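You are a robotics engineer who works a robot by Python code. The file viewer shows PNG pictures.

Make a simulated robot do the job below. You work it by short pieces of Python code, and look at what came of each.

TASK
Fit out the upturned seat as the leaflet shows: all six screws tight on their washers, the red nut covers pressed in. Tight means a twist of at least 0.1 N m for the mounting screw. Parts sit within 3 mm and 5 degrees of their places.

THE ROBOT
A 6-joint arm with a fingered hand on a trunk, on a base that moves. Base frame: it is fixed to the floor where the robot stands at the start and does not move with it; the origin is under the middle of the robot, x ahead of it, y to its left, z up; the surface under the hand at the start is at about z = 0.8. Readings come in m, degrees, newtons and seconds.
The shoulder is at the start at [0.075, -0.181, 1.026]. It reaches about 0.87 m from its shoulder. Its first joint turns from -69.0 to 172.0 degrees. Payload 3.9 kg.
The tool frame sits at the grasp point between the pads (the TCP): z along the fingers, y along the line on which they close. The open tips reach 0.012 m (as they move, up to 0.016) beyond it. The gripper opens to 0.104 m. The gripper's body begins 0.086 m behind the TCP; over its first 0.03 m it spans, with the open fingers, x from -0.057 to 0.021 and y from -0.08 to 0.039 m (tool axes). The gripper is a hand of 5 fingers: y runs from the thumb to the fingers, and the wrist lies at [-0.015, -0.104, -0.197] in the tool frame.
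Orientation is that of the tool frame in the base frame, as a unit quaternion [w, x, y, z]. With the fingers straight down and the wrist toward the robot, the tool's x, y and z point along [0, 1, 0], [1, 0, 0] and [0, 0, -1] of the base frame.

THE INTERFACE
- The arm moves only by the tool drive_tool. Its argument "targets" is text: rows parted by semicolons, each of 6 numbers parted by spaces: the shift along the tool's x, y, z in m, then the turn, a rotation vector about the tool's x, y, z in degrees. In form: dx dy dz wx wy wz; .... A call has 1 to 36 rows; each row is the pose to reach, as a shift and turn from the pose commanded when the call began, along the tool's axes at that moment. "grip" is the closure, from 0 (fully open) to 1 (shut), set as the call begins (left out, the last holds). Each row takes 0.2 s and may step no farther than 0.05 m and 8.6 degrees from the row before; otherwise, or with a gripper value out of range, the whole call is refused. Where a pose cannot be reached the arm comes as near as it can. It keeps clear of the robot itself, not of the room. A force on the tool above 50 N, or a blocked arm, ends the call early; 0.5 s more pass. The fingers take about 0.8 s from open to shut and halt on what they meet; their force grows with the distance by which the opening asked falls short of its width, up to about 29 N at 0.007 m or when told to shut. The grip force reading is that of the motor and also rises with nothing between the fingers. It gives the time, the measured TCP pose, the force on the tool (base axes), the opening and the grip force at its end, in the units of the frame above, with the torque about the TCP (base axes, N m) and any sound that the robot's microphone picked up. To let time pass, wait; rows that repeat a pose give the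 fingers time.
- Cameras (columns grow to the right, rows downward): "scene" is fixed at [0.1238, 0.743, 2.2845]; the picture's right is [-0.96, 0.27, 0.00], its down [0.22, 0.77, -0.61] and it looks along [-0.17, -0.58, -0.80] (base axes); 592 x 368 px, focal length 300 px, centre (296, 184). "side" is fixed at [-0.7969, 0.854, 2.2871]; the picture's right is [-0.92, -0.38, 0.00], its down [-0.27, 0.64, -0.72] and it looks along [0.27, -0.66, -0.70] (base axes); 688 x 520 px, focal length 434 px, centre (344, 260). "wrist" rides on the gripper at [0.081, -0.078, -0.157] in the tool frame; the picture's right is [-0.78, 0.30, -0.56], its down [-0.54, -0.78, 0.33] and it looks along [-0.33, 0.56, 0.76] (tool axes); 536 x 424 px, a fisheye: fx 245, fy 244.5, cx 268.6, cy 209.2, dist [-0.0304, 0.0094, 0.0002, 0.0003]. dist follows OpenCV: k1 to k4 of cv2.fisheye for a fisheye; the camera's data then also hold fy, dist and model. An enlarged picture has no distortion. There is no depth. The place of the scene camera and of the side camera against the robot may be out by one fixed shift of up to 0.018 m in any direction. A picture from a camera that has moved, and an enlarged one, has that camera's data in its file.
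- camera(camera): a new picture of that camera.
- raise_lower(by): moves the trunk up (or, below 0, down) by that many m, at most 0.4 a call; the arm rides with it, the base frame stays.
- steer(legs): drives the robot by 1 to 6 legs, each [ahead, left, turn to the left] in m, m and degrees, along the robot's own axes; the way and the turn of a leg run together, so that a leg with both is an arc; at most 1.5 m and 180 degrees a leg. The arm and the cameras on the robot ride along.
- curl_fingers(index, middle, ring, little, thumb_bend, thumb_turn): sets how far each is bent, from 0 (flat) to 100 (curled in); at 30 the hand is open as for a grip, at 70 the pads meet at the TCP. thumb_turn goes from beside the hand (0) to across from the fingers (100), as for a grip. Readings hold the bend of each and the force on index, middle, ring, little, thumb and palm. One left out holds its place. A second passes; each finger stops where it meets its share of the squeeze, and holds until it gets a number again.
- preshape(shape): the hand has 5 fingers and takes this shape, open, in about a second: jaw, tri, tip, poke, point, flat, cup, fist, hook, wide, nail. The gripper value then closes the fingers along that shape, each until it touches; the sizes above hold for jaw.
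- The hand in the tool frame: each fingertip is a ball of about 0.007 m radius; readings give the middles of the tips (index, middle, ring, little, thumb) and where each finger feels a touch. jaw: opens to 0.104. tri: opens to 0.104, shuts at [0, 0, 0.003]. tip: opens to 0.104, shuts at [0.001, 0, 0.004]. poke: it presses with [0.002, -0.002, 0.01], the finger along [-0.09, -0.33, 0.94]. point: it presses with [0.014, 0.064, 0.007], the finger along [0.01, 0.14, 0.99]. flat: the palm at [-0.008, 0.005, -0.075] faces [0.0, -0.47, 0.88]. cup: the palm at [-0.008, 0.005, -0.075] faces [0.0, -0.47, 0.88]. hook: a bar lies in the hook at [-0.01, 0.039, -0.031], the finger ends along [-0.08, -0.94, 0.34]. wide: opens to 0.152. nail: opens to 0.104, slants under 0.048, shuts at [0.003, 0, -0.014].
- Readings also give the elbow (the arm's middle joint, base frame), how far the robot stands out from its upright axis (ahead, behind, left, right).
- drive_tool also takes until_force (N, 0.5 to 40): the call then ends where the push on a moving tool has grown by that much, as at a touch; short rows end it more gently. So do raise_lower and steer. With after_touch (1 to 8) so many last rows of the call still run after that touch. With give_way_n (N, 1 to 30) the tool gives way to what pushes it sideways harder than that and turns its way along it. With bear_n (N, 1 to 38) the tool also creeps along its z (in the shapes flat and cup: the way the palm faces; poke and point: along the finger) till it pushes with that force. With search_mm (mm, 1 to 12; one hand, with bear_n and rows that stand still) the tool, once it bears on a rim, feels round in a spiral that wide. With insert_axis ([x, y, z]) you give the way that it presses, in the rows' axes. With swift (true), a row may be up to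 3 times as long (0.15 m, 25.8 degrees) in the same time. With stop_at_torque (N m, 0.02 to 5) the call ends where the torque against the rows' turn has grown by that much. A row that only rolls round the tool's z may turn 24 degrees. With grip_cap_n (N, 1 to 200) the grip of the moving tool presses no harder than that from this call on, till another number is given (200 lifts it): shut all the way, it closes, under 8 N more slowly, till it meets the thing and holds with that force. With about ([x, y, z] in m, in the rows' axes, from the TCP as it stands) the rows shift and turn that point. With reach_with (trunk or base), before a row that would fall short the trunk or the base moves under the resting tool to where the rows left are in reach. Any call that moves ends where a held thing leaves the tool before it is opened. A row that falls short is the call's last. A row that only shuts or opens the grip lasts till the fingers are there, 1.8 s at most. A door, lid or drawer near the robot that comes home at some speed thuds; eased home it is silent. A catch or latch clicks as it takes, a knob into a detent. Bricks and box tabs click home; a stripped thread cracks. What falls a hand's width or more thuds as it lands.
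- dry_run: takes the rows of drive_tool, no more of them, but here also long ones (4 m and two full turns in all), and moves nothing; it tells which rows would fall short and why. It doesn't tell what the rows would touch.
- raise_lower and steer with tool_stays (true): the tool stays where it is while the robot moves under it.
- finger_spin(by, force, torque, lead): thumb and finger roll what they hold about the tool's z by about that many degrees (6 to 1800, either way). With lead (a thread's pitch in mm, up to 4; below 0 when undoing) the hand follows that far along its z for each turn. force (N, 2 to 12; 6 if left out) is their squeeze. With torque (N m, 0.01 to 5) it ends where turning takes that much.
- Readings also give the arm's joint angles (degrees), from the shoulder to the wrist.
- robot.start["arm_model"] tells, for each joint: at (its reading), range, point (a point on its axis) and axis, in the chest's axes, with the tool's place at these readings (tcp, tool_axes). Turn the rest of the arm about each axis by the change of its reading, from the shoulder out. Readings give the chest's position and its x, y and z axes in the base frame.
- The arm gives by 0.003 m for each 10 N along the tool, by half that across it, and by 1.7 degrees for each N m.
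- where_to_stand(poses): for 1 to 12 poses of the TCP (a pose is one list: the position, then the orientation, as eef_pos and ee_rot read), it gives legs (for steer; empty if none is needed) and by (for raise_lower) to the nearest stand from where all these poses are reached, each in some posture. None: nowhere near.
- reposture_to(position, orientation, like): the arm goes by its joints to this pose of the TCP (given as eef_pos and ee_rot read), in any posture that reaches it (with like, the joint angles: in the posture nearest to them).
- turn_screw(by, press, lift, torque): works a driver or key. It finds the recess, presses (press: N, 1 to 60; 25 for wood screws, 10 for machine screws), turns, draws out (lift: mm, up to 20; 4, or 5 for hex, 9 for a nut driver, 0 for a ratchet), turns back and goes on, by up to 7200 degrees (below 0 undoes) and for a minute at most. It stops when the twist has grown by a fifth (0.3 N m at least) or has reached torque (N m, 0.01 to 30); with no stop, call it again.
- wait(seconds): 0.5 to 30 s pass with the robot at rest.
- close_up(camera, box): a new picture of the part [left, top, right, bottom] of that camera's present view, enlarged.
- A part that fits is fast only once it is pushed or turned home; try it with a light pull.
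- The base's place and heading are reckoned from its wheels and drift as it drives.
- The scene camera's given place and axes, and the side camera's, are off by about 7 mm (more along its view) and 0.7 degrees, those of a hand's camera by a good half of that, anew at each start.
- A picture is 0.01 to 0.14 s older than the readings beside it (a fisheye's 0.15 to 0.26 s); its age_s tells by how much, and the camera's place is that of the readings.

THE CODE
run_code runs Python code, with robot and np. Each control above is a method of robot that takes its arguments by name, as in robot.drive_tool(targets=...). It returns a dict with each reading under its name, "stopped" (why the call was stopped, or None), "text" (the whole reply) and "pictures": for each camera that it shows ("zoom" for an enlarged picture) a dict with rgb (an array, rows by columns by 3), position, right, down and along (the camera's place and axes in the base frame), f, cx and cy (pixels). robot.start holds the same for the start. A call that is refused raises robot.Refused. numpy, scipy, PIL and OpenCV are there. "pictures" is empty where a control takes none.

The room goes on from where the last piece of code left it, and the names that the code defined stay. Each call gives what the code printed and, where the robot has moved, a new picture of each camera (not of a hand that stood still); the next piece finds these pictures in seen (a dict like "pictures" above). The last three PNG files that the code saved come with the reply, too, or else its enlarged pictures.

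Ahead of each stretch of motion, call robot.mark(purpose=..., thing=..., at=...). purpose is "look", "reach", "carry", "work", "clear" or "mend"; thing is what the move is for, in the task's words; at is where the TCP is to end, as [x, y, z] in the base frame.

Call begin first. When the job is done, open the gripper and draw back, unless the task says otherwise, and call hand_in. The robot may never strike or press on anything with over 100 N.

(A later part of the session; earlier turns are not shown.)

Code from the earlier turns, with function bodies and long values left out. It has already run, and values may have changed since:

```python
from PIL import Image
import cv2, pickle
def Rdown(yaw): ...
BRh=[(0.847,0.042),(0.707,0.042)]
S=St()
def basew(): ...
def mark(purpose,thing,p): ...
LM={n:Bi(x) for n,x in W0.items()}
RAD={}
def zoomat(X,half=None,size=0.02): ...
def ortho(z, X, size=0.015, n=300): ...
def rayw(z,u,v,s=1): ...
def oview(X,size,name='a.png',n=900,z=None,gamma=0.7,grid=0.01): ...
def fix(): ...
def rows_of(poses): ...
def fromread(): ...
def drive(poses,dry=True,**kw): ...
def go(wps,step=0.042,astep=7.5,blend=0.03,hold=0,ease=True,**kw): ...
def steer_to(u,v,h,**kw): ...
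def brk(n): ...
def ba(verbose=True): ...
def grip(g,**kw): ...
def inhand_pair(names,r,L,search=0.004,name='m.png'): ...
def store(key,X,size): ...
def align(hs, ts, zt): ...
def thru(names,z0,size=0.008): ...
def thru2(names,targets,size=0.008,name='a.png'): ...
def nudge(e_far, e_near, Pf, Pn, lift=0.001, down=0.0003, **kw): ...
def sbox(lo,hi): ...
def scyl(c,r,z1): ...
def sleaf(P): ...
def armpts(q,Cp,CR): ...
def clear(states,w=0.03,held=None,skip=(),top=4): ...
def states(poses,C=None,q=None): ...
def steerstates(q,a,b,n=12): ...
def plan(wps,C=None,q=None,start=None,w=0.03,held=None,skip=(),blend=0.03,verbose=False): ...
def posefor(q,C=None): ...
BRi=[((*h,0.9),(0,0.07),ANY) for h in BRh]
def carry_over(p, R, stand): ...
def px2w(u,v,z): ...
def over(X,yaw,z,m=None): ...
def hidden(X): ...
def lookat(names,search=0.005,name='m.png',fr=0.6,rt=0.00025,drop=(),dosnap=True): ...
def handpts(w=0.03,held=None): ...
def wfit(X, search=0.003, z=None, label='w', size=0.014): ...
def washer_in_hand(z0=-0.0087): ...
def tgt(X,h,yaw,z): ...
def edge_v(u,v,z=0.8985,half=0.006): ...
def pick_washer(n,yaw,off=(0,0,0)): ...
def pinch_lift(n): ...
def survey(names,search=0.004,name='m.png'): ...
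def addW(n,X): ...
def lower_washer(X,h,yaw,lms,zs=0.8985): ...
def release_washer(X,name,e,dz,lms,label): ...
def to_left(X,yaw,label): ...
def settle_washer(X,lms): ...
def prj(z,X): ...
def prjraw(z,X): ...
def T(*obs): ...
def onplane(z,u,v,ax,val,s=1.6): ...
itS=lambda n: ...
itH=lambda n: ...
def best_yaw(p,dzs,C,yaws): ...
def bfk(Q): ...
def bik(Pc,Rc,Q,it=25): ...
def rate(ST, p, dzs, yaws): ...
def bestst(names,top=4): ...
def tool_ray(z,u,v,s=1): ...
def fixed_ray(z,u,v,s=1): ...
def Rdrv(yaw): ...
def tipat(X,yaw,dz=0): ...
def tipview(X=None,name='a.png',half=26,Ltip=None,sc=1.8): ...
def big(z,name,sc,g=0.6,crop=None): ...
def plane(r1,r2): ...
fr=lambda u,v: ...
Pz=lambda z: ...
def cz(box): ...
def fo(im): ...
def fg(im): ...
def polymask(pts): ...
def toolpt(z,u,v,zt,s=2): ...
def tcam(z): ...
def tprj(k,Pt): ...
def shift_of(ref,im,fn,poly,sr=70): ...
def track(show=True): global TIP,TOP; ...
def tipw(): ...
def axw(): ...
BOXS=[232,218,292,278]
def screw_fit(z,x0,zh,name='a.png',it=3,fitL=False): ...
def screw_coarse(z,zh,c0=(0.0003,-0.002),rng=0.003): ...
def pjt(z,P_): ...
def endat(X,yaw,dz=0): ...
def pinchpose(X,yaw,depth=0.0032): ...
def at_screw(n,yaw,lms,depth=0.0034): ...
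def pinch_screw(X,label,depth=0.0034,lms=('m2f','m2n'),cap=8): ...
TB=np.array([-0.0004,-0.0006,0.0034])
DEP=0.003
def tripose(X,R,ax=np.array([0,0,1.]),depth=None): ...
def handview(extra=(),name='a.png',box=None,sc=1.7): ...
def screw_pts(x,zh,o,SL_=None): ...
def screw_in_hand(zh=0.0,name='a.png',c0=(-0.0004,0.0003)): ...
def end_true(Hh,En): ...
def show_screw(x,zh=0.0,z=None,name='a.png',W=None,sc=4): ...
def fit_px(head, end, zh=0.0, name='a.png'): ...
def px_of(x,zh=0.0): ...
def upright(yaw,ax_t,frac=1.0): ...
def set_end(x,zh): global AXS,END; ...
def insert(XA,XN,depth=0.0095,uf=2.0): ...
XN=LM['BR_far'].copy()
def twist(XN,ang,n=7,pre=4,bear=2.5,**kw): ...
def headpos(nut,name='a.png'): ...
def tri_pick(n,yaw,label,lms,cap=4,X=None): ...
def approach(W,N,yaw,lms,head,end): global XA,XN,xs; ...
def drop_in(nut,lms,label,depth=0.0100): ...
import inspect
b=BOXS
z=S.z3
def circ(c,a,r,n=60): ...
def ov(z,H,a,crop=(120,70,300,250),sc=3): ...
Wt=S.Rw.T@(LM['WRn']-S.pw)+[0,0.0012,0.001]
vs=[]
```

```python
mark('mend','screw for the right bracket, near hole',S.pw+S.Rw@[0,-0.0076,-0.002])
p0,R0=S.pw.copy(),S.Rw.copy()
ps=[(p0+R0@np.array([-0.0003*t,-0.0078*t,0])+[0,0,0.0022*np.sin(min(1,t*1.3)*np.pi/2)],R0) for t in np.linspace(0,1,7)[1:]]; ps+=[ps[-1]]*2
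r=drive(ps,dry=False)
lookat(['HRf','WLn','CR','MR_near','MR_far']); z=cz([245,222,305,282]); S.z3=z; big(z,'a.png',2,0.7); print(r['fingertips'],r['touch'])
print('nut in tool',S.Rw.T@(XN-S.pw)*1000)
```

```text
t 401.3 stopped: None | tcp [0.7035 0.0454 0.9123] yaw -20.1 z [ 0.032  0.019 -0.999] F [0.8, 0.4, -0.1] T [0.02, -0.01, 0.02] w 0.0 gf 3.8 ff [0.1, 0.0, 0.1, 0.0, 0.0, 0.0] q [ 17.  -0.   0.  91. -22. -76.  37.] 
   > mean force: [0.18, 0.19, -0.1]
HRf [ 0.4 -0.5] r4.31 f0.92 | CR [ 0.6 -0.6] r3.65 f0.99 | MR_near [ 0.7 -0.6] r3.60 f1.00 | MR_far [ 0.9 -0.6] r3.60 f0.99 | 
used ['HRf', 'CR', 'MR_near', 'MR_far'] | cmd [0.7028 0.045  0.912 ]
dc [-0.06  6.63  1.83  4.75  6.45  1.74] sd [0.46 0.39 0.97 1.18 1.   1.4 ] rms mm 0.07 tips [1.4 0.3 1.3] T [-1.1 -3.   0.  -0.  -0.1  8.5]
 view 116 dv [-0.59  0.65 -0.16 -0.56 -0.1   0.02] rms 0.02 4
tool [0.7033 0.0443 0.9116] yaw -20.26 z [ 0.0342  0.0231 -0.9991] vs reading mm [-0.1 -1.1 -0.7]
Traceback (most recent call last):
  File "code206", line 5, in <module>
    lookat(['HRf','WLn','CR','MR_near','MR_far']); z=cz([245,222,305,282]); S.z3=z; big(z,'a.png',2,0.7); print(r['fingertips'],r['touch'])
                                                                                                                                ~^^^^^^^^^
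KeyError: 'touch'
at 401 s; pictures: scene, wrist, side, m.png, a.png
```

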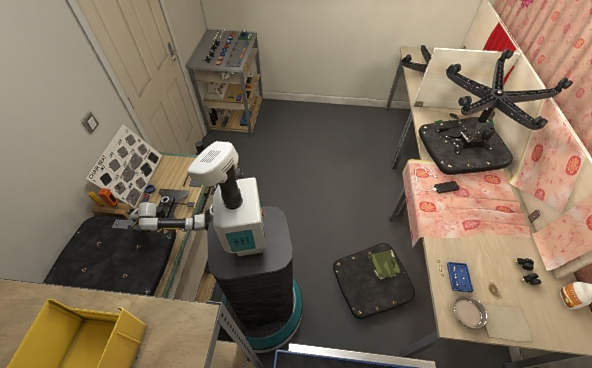

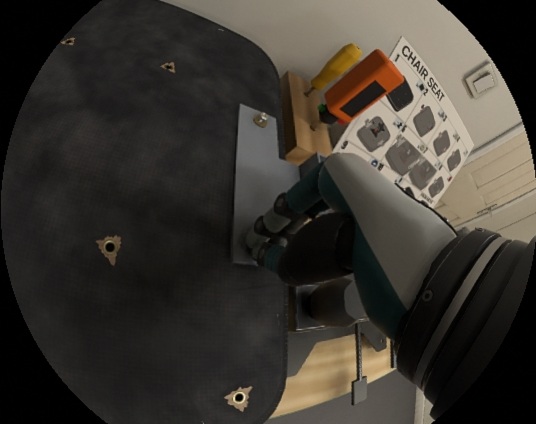

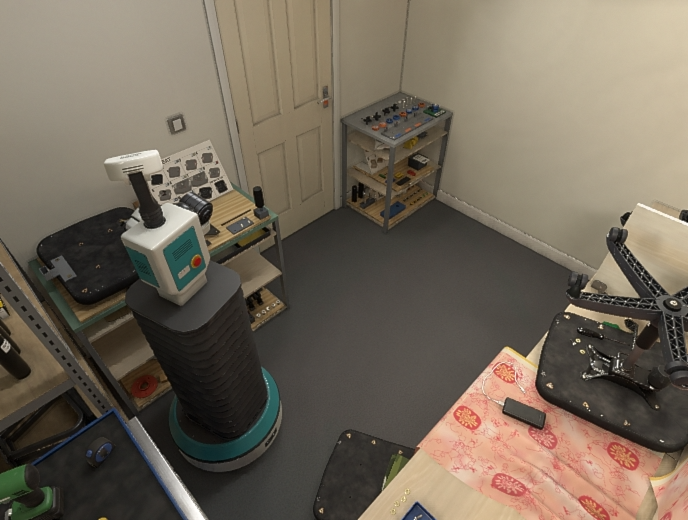

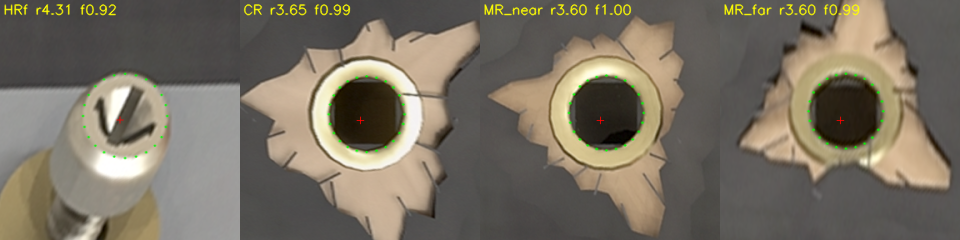

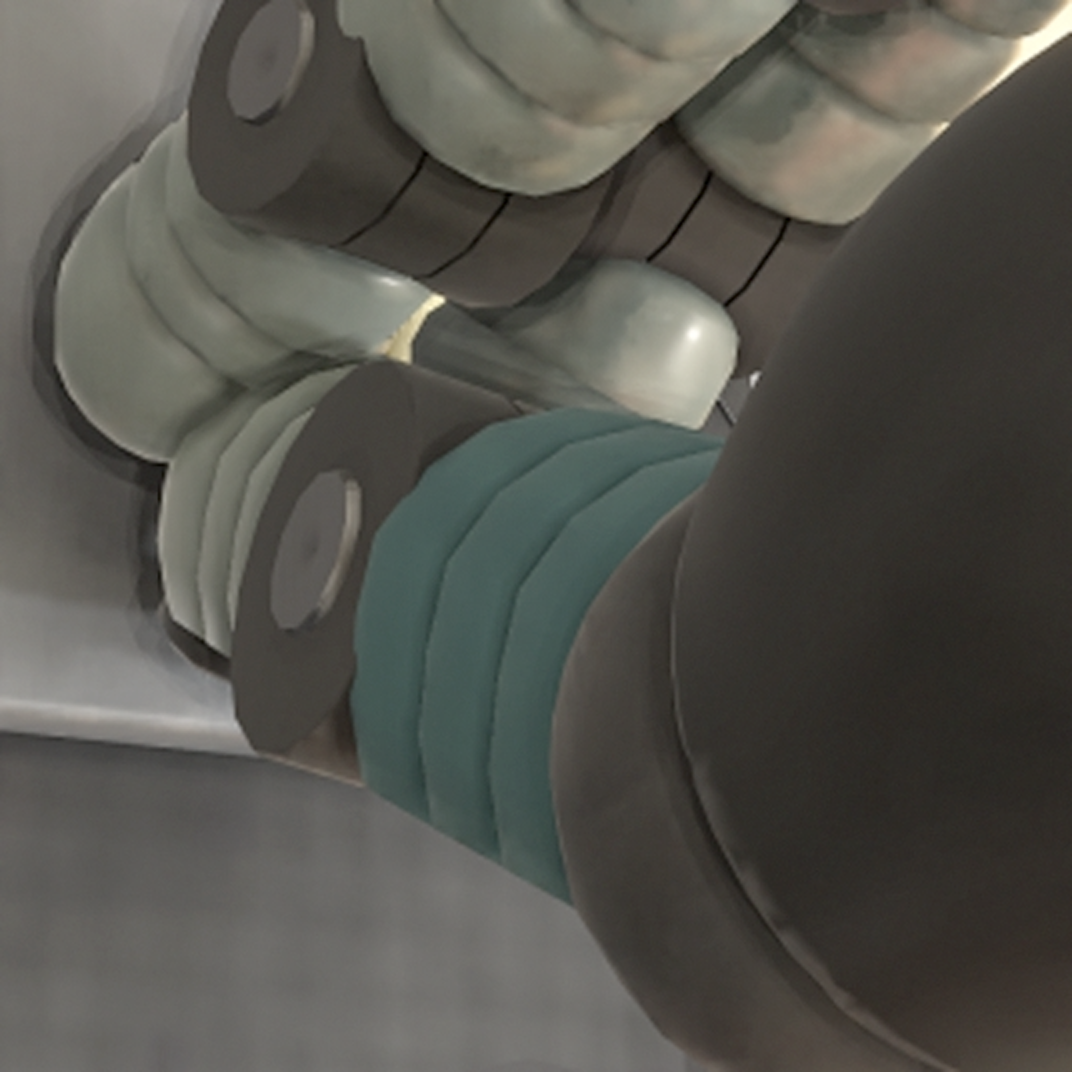

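```python
mark('clear','screw for the right bracket, near hole',S.pw+[0,0,0.035])
p0,R0=S.pw.copy(),S.Rw.copy(); R1=Rdown(-15)
drive([(p0+R0@np.array([0,-0.001*min(i+1,2),0])+[0,0,z],R0) for i,z in enumerate((0.003,0.009,0.018))],dry=False)
go([(np.array([0.7085,0.043,0.948]),R1)],step=0.008,hold=3,grip=0.80)
lookat(['HRf','WLn','CR','MR_near','MR_far']); Y,m=headpos('BR_near')
```

```text
t 402.4 stopped: None | tcp [0.6993 0.0464 0.9306] yaw -20.1 z [ 0.032  0.019 -0.999] F [0.4, -0.2, -0.3] T [0.04, -0.03, 0.0] w 0.0 gf 4.4 ff [0.1, 0.0, 0.1, 0.0, 0.1, 0.1] q [ 17.  -0.   0.  94. -22. -79.  36.] 
t 404.1 stopped: None | tcp [0.7072 0.0443 0.9482] yaw -14.6 z [-0.001  0.001 -1.   ] F [-0.2, -0.3, 0.4] T [-0.02, 0.02, 0.02] w 0.022 gf 0.0 ff [0.0, 0.0, 0.0, 0.1, 0.0, 0.0] q [ 20.   1.   0.  95. -17. -82.  29.] 
   > mean force: [0.02, 0.09, -0.18]
HRf [-2.4  0.7] r4.41 f0.94 | CR [-1.6 -0. ] r3.68 f0.89 | MR_near [-1.5  0.2] r3.59 f0.99 | MR_far [-1.5  0.3] r3.58 f0.99 | 
used ['HRf', 'CR', 'MR_near', 'MR_far'] | cmd [0.7085 0.043  0.948 ]
dc [-0.07  6.63  1.83  4.82  6.43  1.66] sd [0.46 0.39 0.97 1.17 0.99 1.39] rms mm 0.07 tips [1.4 0.3 1.3] T [-1.  -2.9  0.  -0.  -0.1  8.4]
 view 117 dv [ 1.17  0.03 -0.35 -0.94 -1.28 -0.43] rms 0.03 4
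tool [0.7088 0.0442 0.9476] yaw -14.69 z [ 0.002  0.003 -1.   ] vs reading mm [ 1.6 -0.2 -0.6]
head on axis: z 0.9114 side miss mm [-3.61 -2.18] fit 0.29 r 4.21
at 404 s; pictures: scene, wrist, side, m.png, a.png
```

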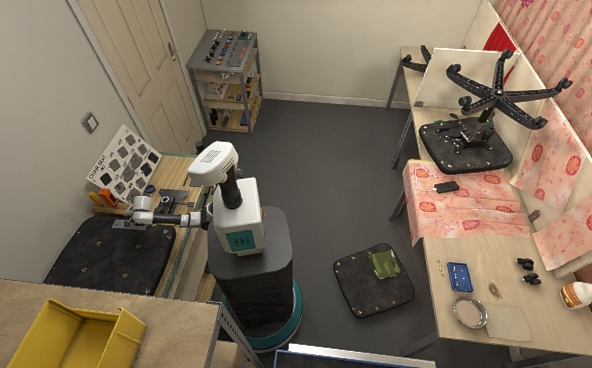

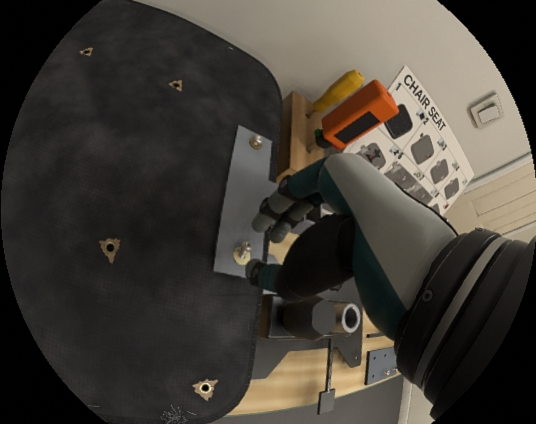

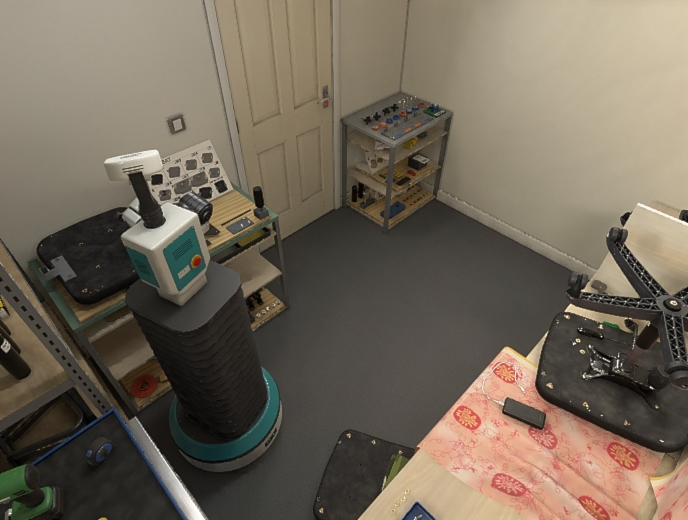

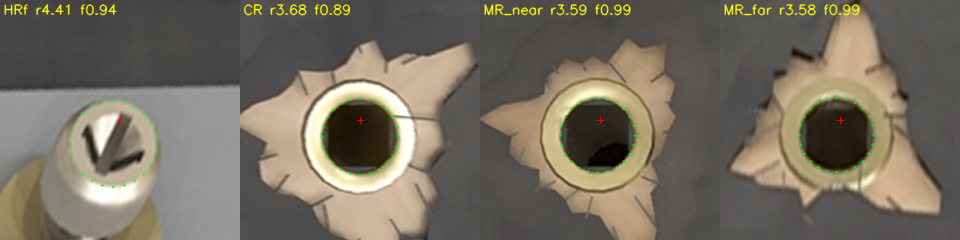

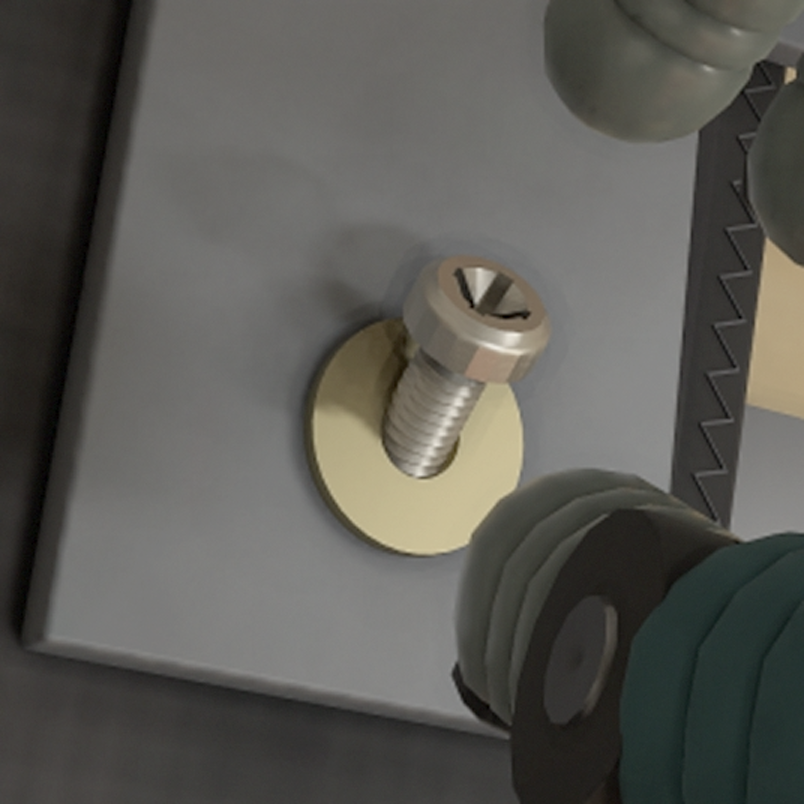

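```python
z=zoomat(LM['BR_near']+[0.002,0,0.012],half=8); S.zh=z; big(z,'a.png',2,0.7)
```

```text
at 404 s; pictures: a.png
```

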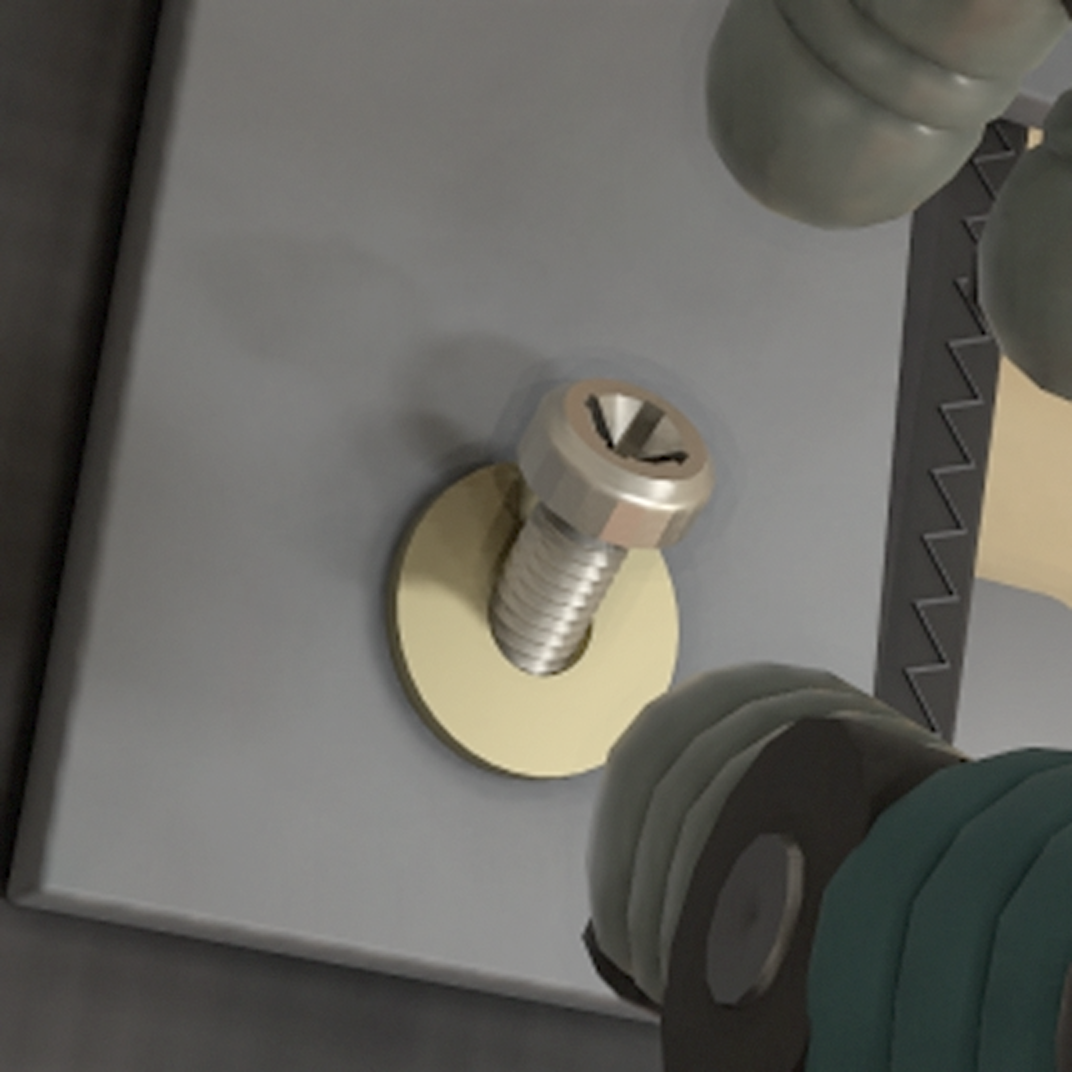

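```python
z=S.zh
mw=wfit(np.r_[LM['BR_near'][:2],0.9003],z=z); print('washer-nut',(mw['Y']-LM['BR_near'])*1000,mw['sc'],mw['fr'])
def onray(z,u,v,zz,s=2): o,d=rayw(z,u,v,s); return o+d*(zz-o[2])/d[2]
def ovw(z,H,a,crop=(190,160,380,400),sc=3):
    im=z['rgb'][crop[1]:crop[3],crop[0]:crop[2]].astype('f4'); v=cv2.resize(np.clip(255*(im/255)**0.7,0,255).astype('uint8'),None,fx=sc,fy=sc,interpolation=cv2.INTER_CUBIC)
    a=a/np.linalg.norm(a)
    for c,r,col in((H,0.0043,(0,255,0)),(H+a*0.0011,0.0056,(255,255,0)),(H+a*0.0044,0.0056,(0,255,255)),(H+a*0.013,0.003,(255,0,255))):
        for p in circ(c,a,r): q=(prj(z,p)-crop[:2]+.5)*sc-.5; cv2.circle(v,(int(q[0]),int(q[1])),1,col,-1)
    return v
vs=[]; Wc=mw['Y']-[0,0,0.0008]
for zz in(0.9095,0.911,0.9125,0.914):
    H=onray(z,635,431,zz); a=Wc-H; a/=np.linalg.norm(a); vs.append(ovw(z,H,a,sc=2)); print(((H-LM['BR_near'])*1000).round(1),np.degrees(np.arctan2(-a[:2],-a[2])).round(),((H+a*0.0201-LM['BR_near'])*1000).round(1))
Image.fromarray(cv2.resize(np.vstack([np.hstack(vs[:2]),np.hstack(vs[2:])]),None,fx=1.3,fy=1.3)).save('a.png')
```

```text
washer-nut [ 0.1258 -3.108   6.6189] 1.0085168264279034 0.32407407407407407
[ 8.7 -3.  15.8] [40.  1.] [-4.4 -3.2  0.5]
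[ 8.1 -2.2 17.3] [35.  4.] [-3.3 -3.5  0.8]
[ 7.5 -1.5 18.8] [30.  7.] [-2.4 -3.7  1.5]
[ 7.  -0.7 20.3] [25. 10.] [-1.5 -3.7  2.3]
at 404 s; pictures: a.png
```

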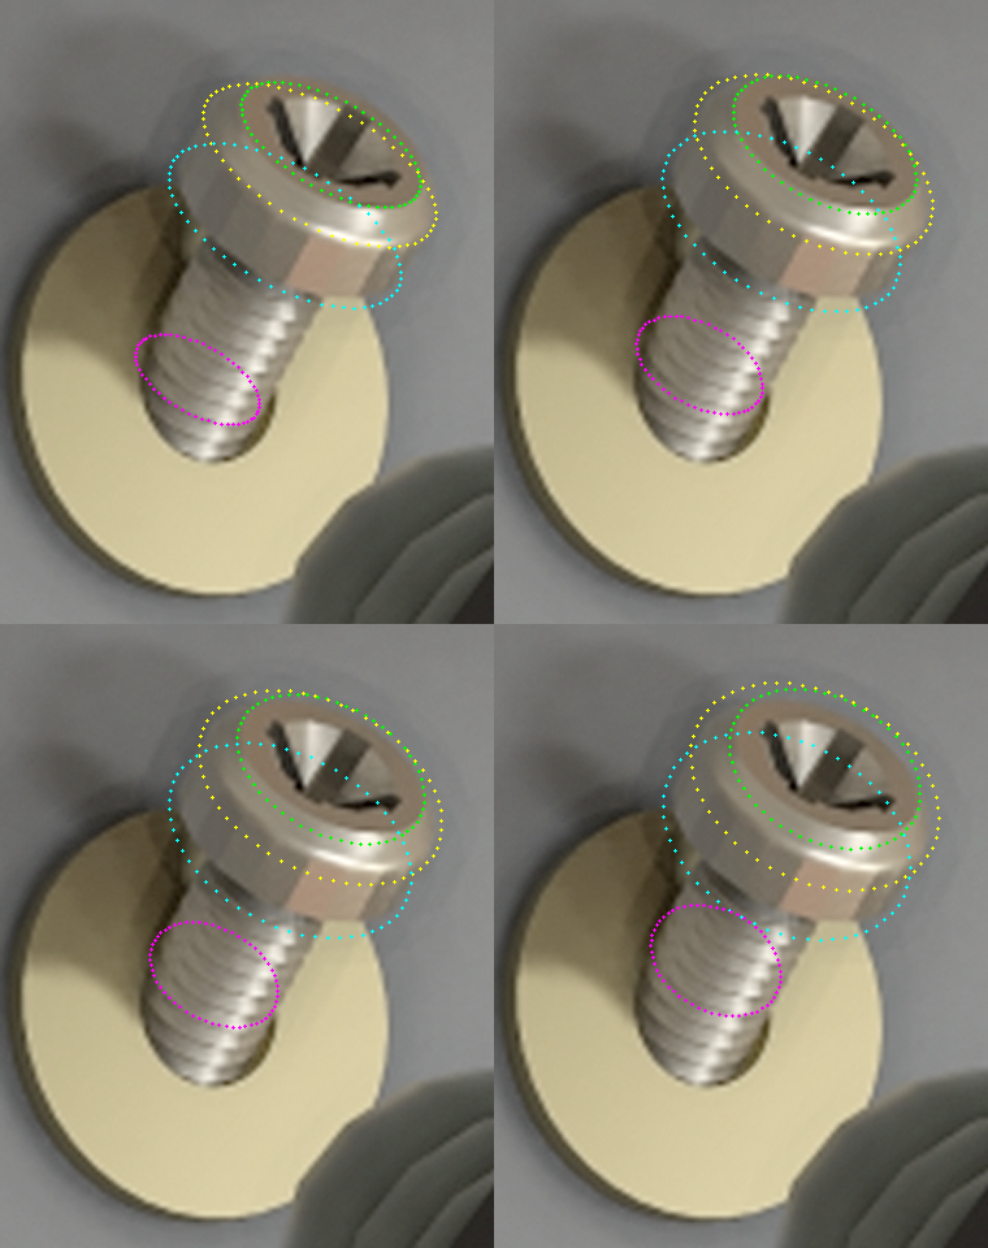

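```python
mw=wfit(np.r_[LM['BR_near'][:2]+[0,-0.003],0.9003],z=z); print('washer-nut',(mw['Y']-LM['BR_near'])*1000,mw['sc'],mw['fr'])
Image.fromarray(mw['im']).save('b.png')
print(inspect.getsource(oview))
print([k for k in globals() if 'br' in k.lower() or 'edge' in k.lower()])
for px in [(42,888),(190,10),(650,1003),(875,690),(912,220)]:
    print(px,onray(z,*px,0.8985).round(4))
print(LM['BR_far'],LM['BR_near'],LM['WRn'],LM['HRf'])
```

```text
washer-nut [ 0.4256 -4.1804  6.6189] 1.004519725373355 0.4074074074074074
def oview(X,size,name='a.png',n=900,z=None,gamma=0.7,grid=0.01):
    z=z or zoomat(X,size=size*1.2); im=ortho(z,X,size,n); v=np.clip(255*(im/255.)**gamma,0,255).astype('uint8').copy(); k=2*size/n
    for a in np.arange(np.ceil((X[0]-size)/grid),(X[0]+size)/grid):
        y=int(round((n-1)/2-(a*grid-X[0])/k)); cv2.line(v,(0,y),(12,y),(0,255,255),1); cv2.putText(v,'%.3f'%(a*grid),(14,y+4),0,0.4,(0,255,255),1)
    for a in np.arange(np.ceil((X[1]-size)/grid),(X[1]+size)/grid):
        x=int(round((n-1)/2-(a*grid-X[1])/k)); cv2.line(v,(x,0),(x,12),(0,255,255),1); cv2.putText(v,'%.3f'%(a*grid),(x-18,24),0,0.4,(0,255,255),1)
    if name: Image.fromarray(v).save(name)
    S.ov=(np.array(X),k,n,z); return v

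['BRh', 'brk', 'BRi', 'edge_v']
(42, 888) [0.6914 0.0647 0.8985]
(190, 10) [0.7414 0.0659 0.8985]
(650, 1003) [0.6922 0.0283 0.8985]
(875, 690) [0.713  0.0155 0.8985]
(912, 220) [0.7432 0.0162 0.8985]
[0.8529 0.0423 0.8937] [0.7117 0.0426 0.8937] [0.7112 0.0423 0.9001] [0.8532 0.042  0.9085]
at 404 s; pictures: b.png
```

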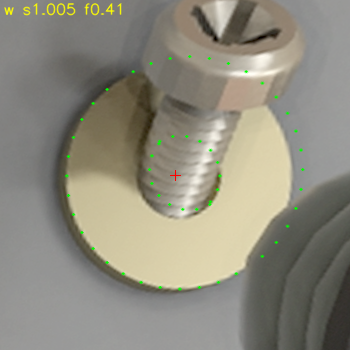

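```python
print(BRh, BRi)
v1=oview(np.array([0.718,0.042,0.8985]),0.035,None,600); v2=oview(np.array([0.848,0.042,0.8985]),0.035,None,600)
Image.fromarray(np.hstack([v1,v2])).save('a.png')
```

```text
[(0.847, 0.042), (0.707, 0.042)] [((0.847, 0.042, 0.9), (0, 0.07), [-105, -90, -75, -60, -45, -30, -15, 0, 15, 30, 45, 60, 75, 90, 105]), ((0.707, 0.042, 0.9), (0, 0.07), [-105, -90, -75, -60, -45, -30, -15, 0, 15, 30, 45, 60, 75, 90, 105])]
at 404 s; pictures: a.png
```

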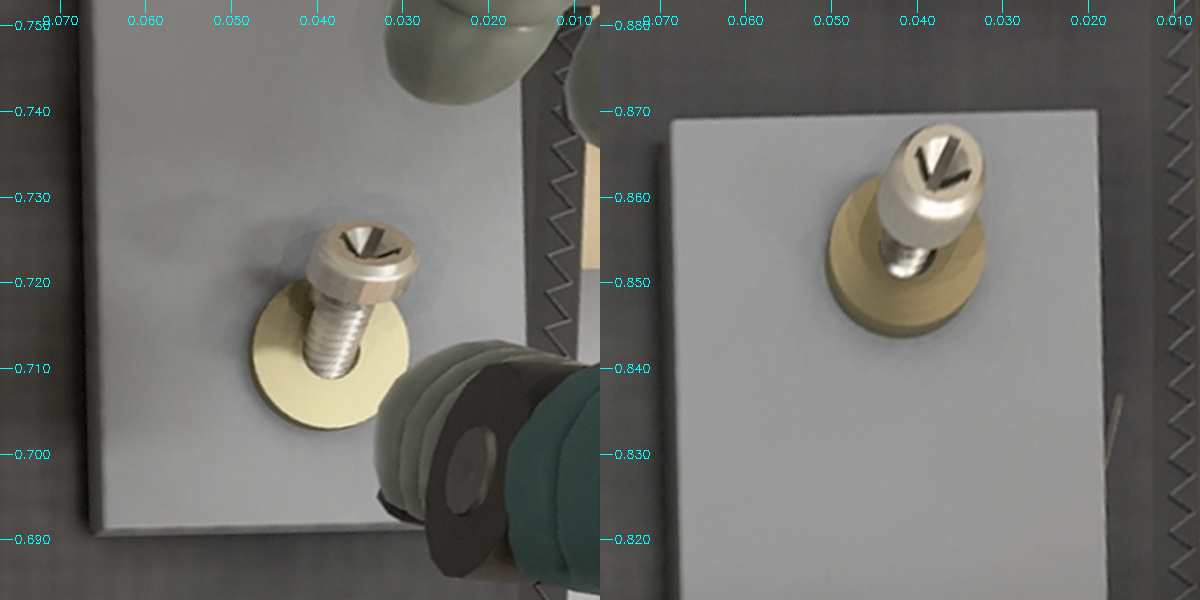

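```python
print(S.r['fingertips'],TB,DEP)
for u in(0.70,0.7117,0.74,0.78,0.82,0.852): print(u,round(edge_v(u,0.066),5))
print({k:v.round(4) for k,v in LM.items()})
print(S.stand, basew())
```

```text
[[0.009, 0.0178, 0.0048], [-0.0092, 0.0168, 0.0039], [-0.0245, -0.007, -0.0553], [-0.0364, -0.008, -0.0617], [0.0004, -0.019, 0.0034]] [-0.0004 -0.0006  0.0034] 0.003
0.7 0.06507
0.7117 0.06692
0.74 0.06756
0.78 0.06687
0.82 0.06766
0.852 0.06833
{'BR_far': array([0.8529, 0.0423, 0.8937]), 'BR_near': array([0.7117, 0.0426, 0.8937]), 'CR': array([0.5818, 0.0577, 0.8937]), 'ML_far': array([0.8942, 0.3023, 0.8937]), 'ML_near': array([0.6862, 0.3076, 0.8937]), 'MR_far': array([0.894 , 0.1622, 0.8937]), 'MR_near': array([0.6859, 0.1575, 0.8937]), 'blk1': array([ 0.8483, -0.0222,  0.8894]), 'blk2': array([ 0.8496, -0.0905,  0.8895]), 'blk2b': array([ 0.8495, -0.0908,  0.8207]), 'br1_far': array([ 0.8198, -0.3247,  0.8192]), 'br1_near': array([ 0.6786, -0.3246,  0.8192]), 'br2_far': array([ 0.8135, -0.449 ,  0.8192]), 'br2_near': array([ 0.6725, -0.4467,  0.8192]), 'c1': array([ 0.8131, -0.1804,  0.8409]), 'c2': array([ 0.8129, -0.1308,  0.8405]), 'dhole': array([ 0.901 , -0.0567,  0.8894]), 'drv': array([ 0.9021, -0.0573,  1.0434]), 'knob': array([ 0.6832, -0.0852,  0.919 ]), 'lift': array([ 0.5487, -0.4891,  0.9987]), 'mechA': array([ 0.6021, -0.0505,  0.8358]), 'mech_far': array([ 0.7643, -0.2707,  0.8314]), 'mech_near': array([ 0.6143, -0.2704,  0.8314]), 'ring': array([ 0.809 , -0.2411,  0.8442]), 's1': array([ 0.5792, -0.3174,  0.8344]), 's2': array([ 0.5791, -0.3624,  0.8344]), 's3': array([ 0.579 , -0.4074,  0.8344]), 's4': array([ 0.5391, -0.3173,  0.8344]), 's5': array([ 0.539 , -0.3623,  0.8344]), 's6': array([ 0.539 , -0.4073,  0.8344]), 'sock': array([ 0.6853, -0.1703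,  0.8959]), 'w1': array([ 0.6292, -0.3075,  0.824 ]), 'w2': array([ 0.6291, -0.3715,  0.824 ]), 'w3': array([ 0.6264, -0.4049,  0.8239]), 'w4': array([ 0.6197, -0.5031,  0.8158]), 'w5': array([ 0.808 , -0.0844,  0.8115]), 'w6': array([ 0.8015, -0.0552,  0.8161]), 'ydrv': array([ 0.9885, -0.0585,  1.0136]), 'BL_far': array([0.8533, 0.4234, 0.8937]), 'BL_near': array([0.7126, 0.4225, 0.8937]), 'CL': array([0.5824, 0.4077, 0.8937]), 'hLf': array([0.853 , 0.4219, 0.8981]), 'hLn': array([0.7119, 0.4235, 0.8981]), 'm2f': array([ 0.7398, -0.2364,  0.8314]), 'm2n': array([ 0.5898, -0.24  ,  0.8314]), 'hRf': array([0.8521, 0.0421, 0.8981]), 'hRn': array([0.7108, 0.0418, 0.8981]), 'wRn': array([0.7107, 0.0422, 0.8999]), 'WRn': array([0.7112, 0.0423, 0.9001]), 'WRf': array([0.8525, 0.0421, 0.9001]), 'WLf': array([0.854 , 0.4225, 0.9001]), 'WLn': array([0.7118, 0.4221, 0.9001]), 'HRf': array([0.8532, 0.042 , 0.9085]), 'p1': array([ 0.5793, -0.3166,  0.8237]), 'p2': array([ 0.5791, -0.3616,  0.8233])}
11 [ 0.1158  0.1689 16.8211]
at 404 s; pictures: 1305_zoom.png, 1306_zoom.png, 1307_zoom.png
```

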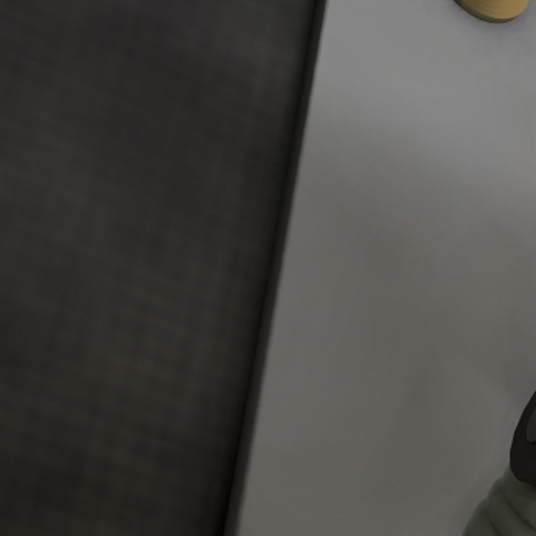

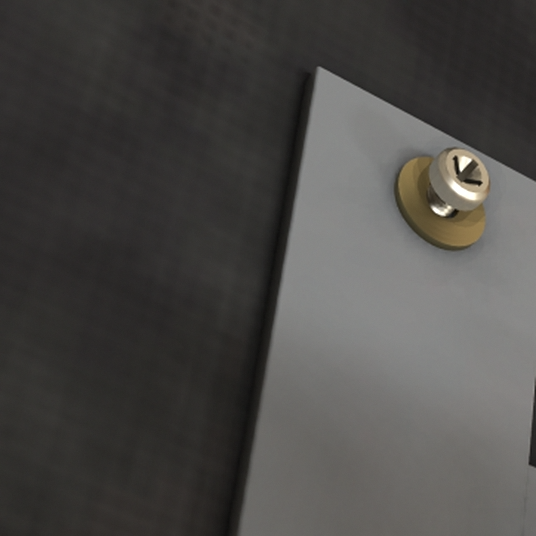

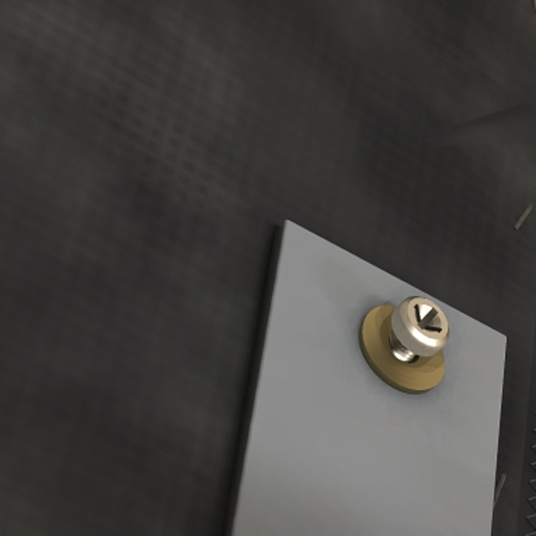

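```python
for k in ('WRn','wRn','hRn','hRf','WRf'): RAD.pop(k,None)
def topedge(u,v,z=0.8981,half=0.006,sgn=1):
    X=np.array([u,v,z]); zz=zoomat(X,size=0.012); im=ortho(zz,X,half,240).astype(float).mean(2)[90:150].mean(0); g=sgn*np.gradient(cv2.GaussianBlur(im[None],(0,0),2)[0])
    ks=[k for k in range(5,235) if g[k]>=g[k-1] and g[k]>g[k+1] and g[k]>0.45*g.max()]
    return [(round(v-(k-119.5)*half/120,5),round(g[k],1)) for k in ks]
print(topedge(0.70,0.066),topedge(0.852,0.067))
IX=np.array([0.009,0.0178,0.0048]); R1=Rdown(-15)
pI=np.array([0.701,0.0065,0.9008])-R1@IX; print(pI)
print(rate(np.array([basew()]),pI,(0.04,0,),[-15]))
mark('mend','right bracket',pI)
go([(pI+[0,0,0.022],R1),(pI,R1)],step=0.014,blend=0.012,hold=2)
lookat(['HRf','CR','MR_near','MR_far']); print('index',S.pw+S.Rw@IX,topedge(0.70,0.066),topedge(0.852,0.067))
z=zoomat(np.array([0.705,0.03,0.90]),half=45); big(z,'a.png',1.5,0.7)
```

```text
[(0.06653, np.float64(3.2)), (0.06492, np.float64(5.2))] [(0.06828, np.float64(7.4))]
[0.6815 0.0024 0.9056]
[[29.6873]]
t 406.0 stopped: None | tcp [0.6783 0.002  0.9073] yaw -15.1 z [-0.008 -0.006 -1.   ] F [-0.1, 0.1, 0.5] T [-0.02, 0.02, 0.01] w 0.022 gf 0.0 ff [0.0, 0.0, 0.0, 0.0, 0.0, 0.0] q [ 12.   7.   0.  98. -13. -78.  31.] 
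   > mean force: [0.24, -0.13, -0.05]
HRf [-0.6  0.8] r4.34 f0.92 | CR [-0.3  0.5] r3.63 f0.97 | MR_near [-0.5  0.4] r3.59 f1.00 | MR_far [-0.6  0.7] r3.59 f0.96 | 
used ['HRf', 'CR', 'MR_near', 'MR_far'] | cmd [0.6815 0.0024 0.9056]
dc [-0.06  6.63  1.84  4.79  6.43  1.65] sd [0.46 0.39 0.97 1.16 0.99 1.38] rms mm 0.07 tips [1.4 0.3 1.3] T [-1.  -2.9  0.  -0.  -0.1  8.3]
 view 118 dv [ 0.44 -0.29  0.2  -0.71  0.24 -0.83] rms 0.02 4
tool [0.6803 0.0019 0.9064] yaw -15.22 z [-0.007  -0.0054 -1.    ] vs reading mm [ 2.  -0.1 -0.9]
index [0.6998 0.0058 0.9015] [(0.06592, np.float64(2.9)), (0.06492, np.float64(4.2))] [(0.06833, np.float64(8.1))]
at 406 s; pictures: scene, wrist, side, m.png, a.png
```

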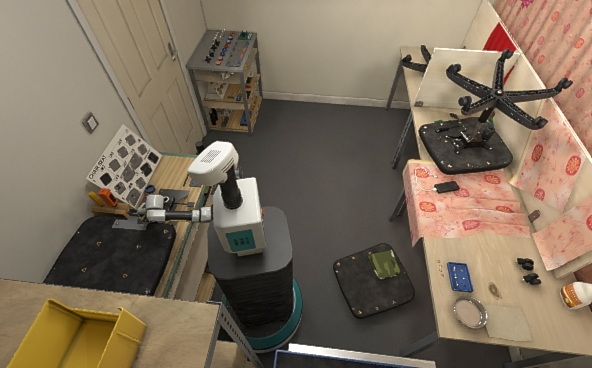

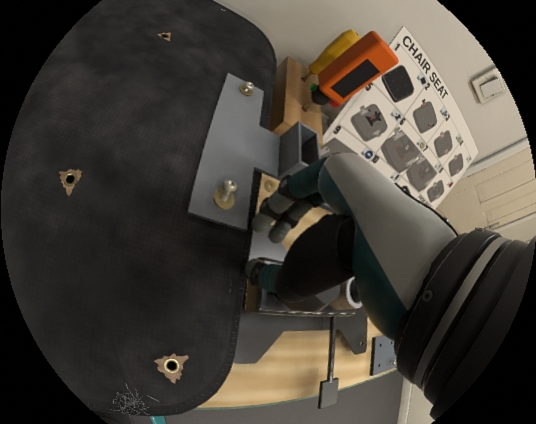

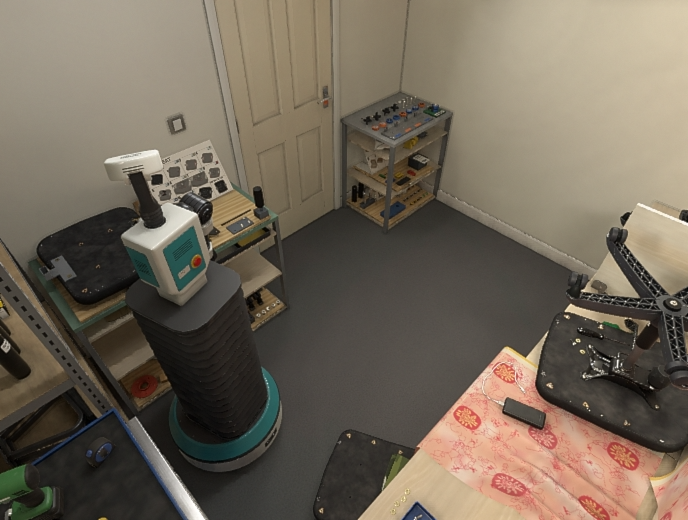

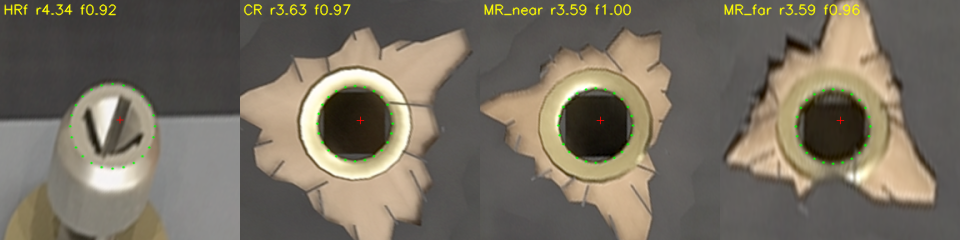

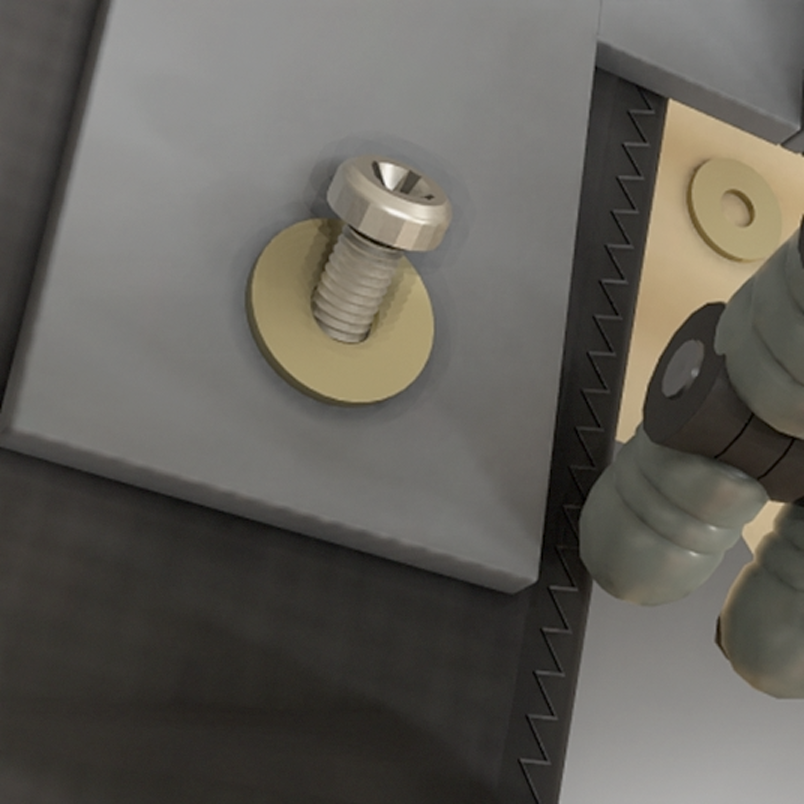

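```python
def tri2(rs):
    A=sum(np.eye(3)-np.outer(d,d) for o,d in rs); b=sum((np.eye(3)-np.outer(d,d))@o for o,d in rs); X=np.linalg.solve(A,b); return X,[np.linalg.norm((np.eye(3)-np.outer(d,d))@(X-o))*1000 for o,d in rs]
H,e=tri2([rayw(S.zh,635,431,2),rayw(z,398,181,1.5)]); print((H-XN)*1000,e)
Wc,e=tri2([rayw(S.zh,540,621,2),rayw(z,345,310,1.5)]); print((Wc-XN)*1000,e)
p0,R0=S.pw.copy(),S.Rw.copy(); mark('mend','right bracket',p0+[0,0.0065,0])
drive([(p0+[0.0004,v,-0.0007],R0) for v in(0.002,0.0038,0.005,0.0058,0.0064,0.0064,0.0064)],dry=False)
lookat(['HRf','CR','MR_near','MR_far']); print('index',S.pw+S.Rw@IX,topedge(0.70,0.067),topedge(0.852,0.067))
z=zoomat(np.array([0.705,0.03,0.90]),half=45); big(z,'a.png',1.5,0.7)
```

```text
[ 8.1786 -2.2327 17.1033] [np.float64(0.08073340387526744), np.float64(0.08073340387536374)]
[-0.3916 -3.2471  6.8848] [np.float64(0.0733075084398031), np.float64(0.07330750843986888)]
t 407.8 stopped: None | tcp [0.6794 0.0087 0.9072] yaw -15.3 z [-0.007 -0.008 -1.   ] F [-0.6, -1.4, 0.5] T [0.0, -0.03, 0.02] w 0.022 gf 0.0 ff [0.7, 0.0, 0.0, 0.0, 0.0, 0.0] q [ 12.   6.   0.  98. -14. -78.  31.] 
   > mean force: [-0.48, -0.48, 0.02]
   > touch: [[0.0141, 0.016, 0.0074], -, -, -, -]
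HRf [-2.1  1.4] r4.31 f0.92 | CR [-0.4  1.1] r3.62 f0.86 | MR_near [-1.   0.6] r3.57 f1.00 | MR_far [-2.   0.8] r3.57 f0.94 | 
used ['HRf', 'CR', 'MR_near', 'MR_far'] | cmd [0.6807 0.0083 0.9057]
dc [-0.07  6.62  1.87  4.77  6.45  1.66] sd [0.46 0.39 0.97 1.15 0.99 1.37] rms mm 0.07 tips [1.4 0.3 1.3] T [-0.9 -2.9  0.1 -0.  -0.1  8.3]
 view 119 dv [ 0.59 -0.62  0.84 -1.31 -0.05 -0.61] rms 0.01 4
tool [0.681  0.0077 0.9059] yaw -15.26 z [-0.0064 -0.0052 -1.    ] vs reading mm [ 1.5 -1.1 -1.3]
index [0.7005 0.0117 0.901 ] [(0.06783, np.float64(2.9)), (0.06678, np.float64(4.0))] [(0.06792, np.float64(6.8))]
at 408 s; pictures: scene, wrist, side, m.png, a.png
```

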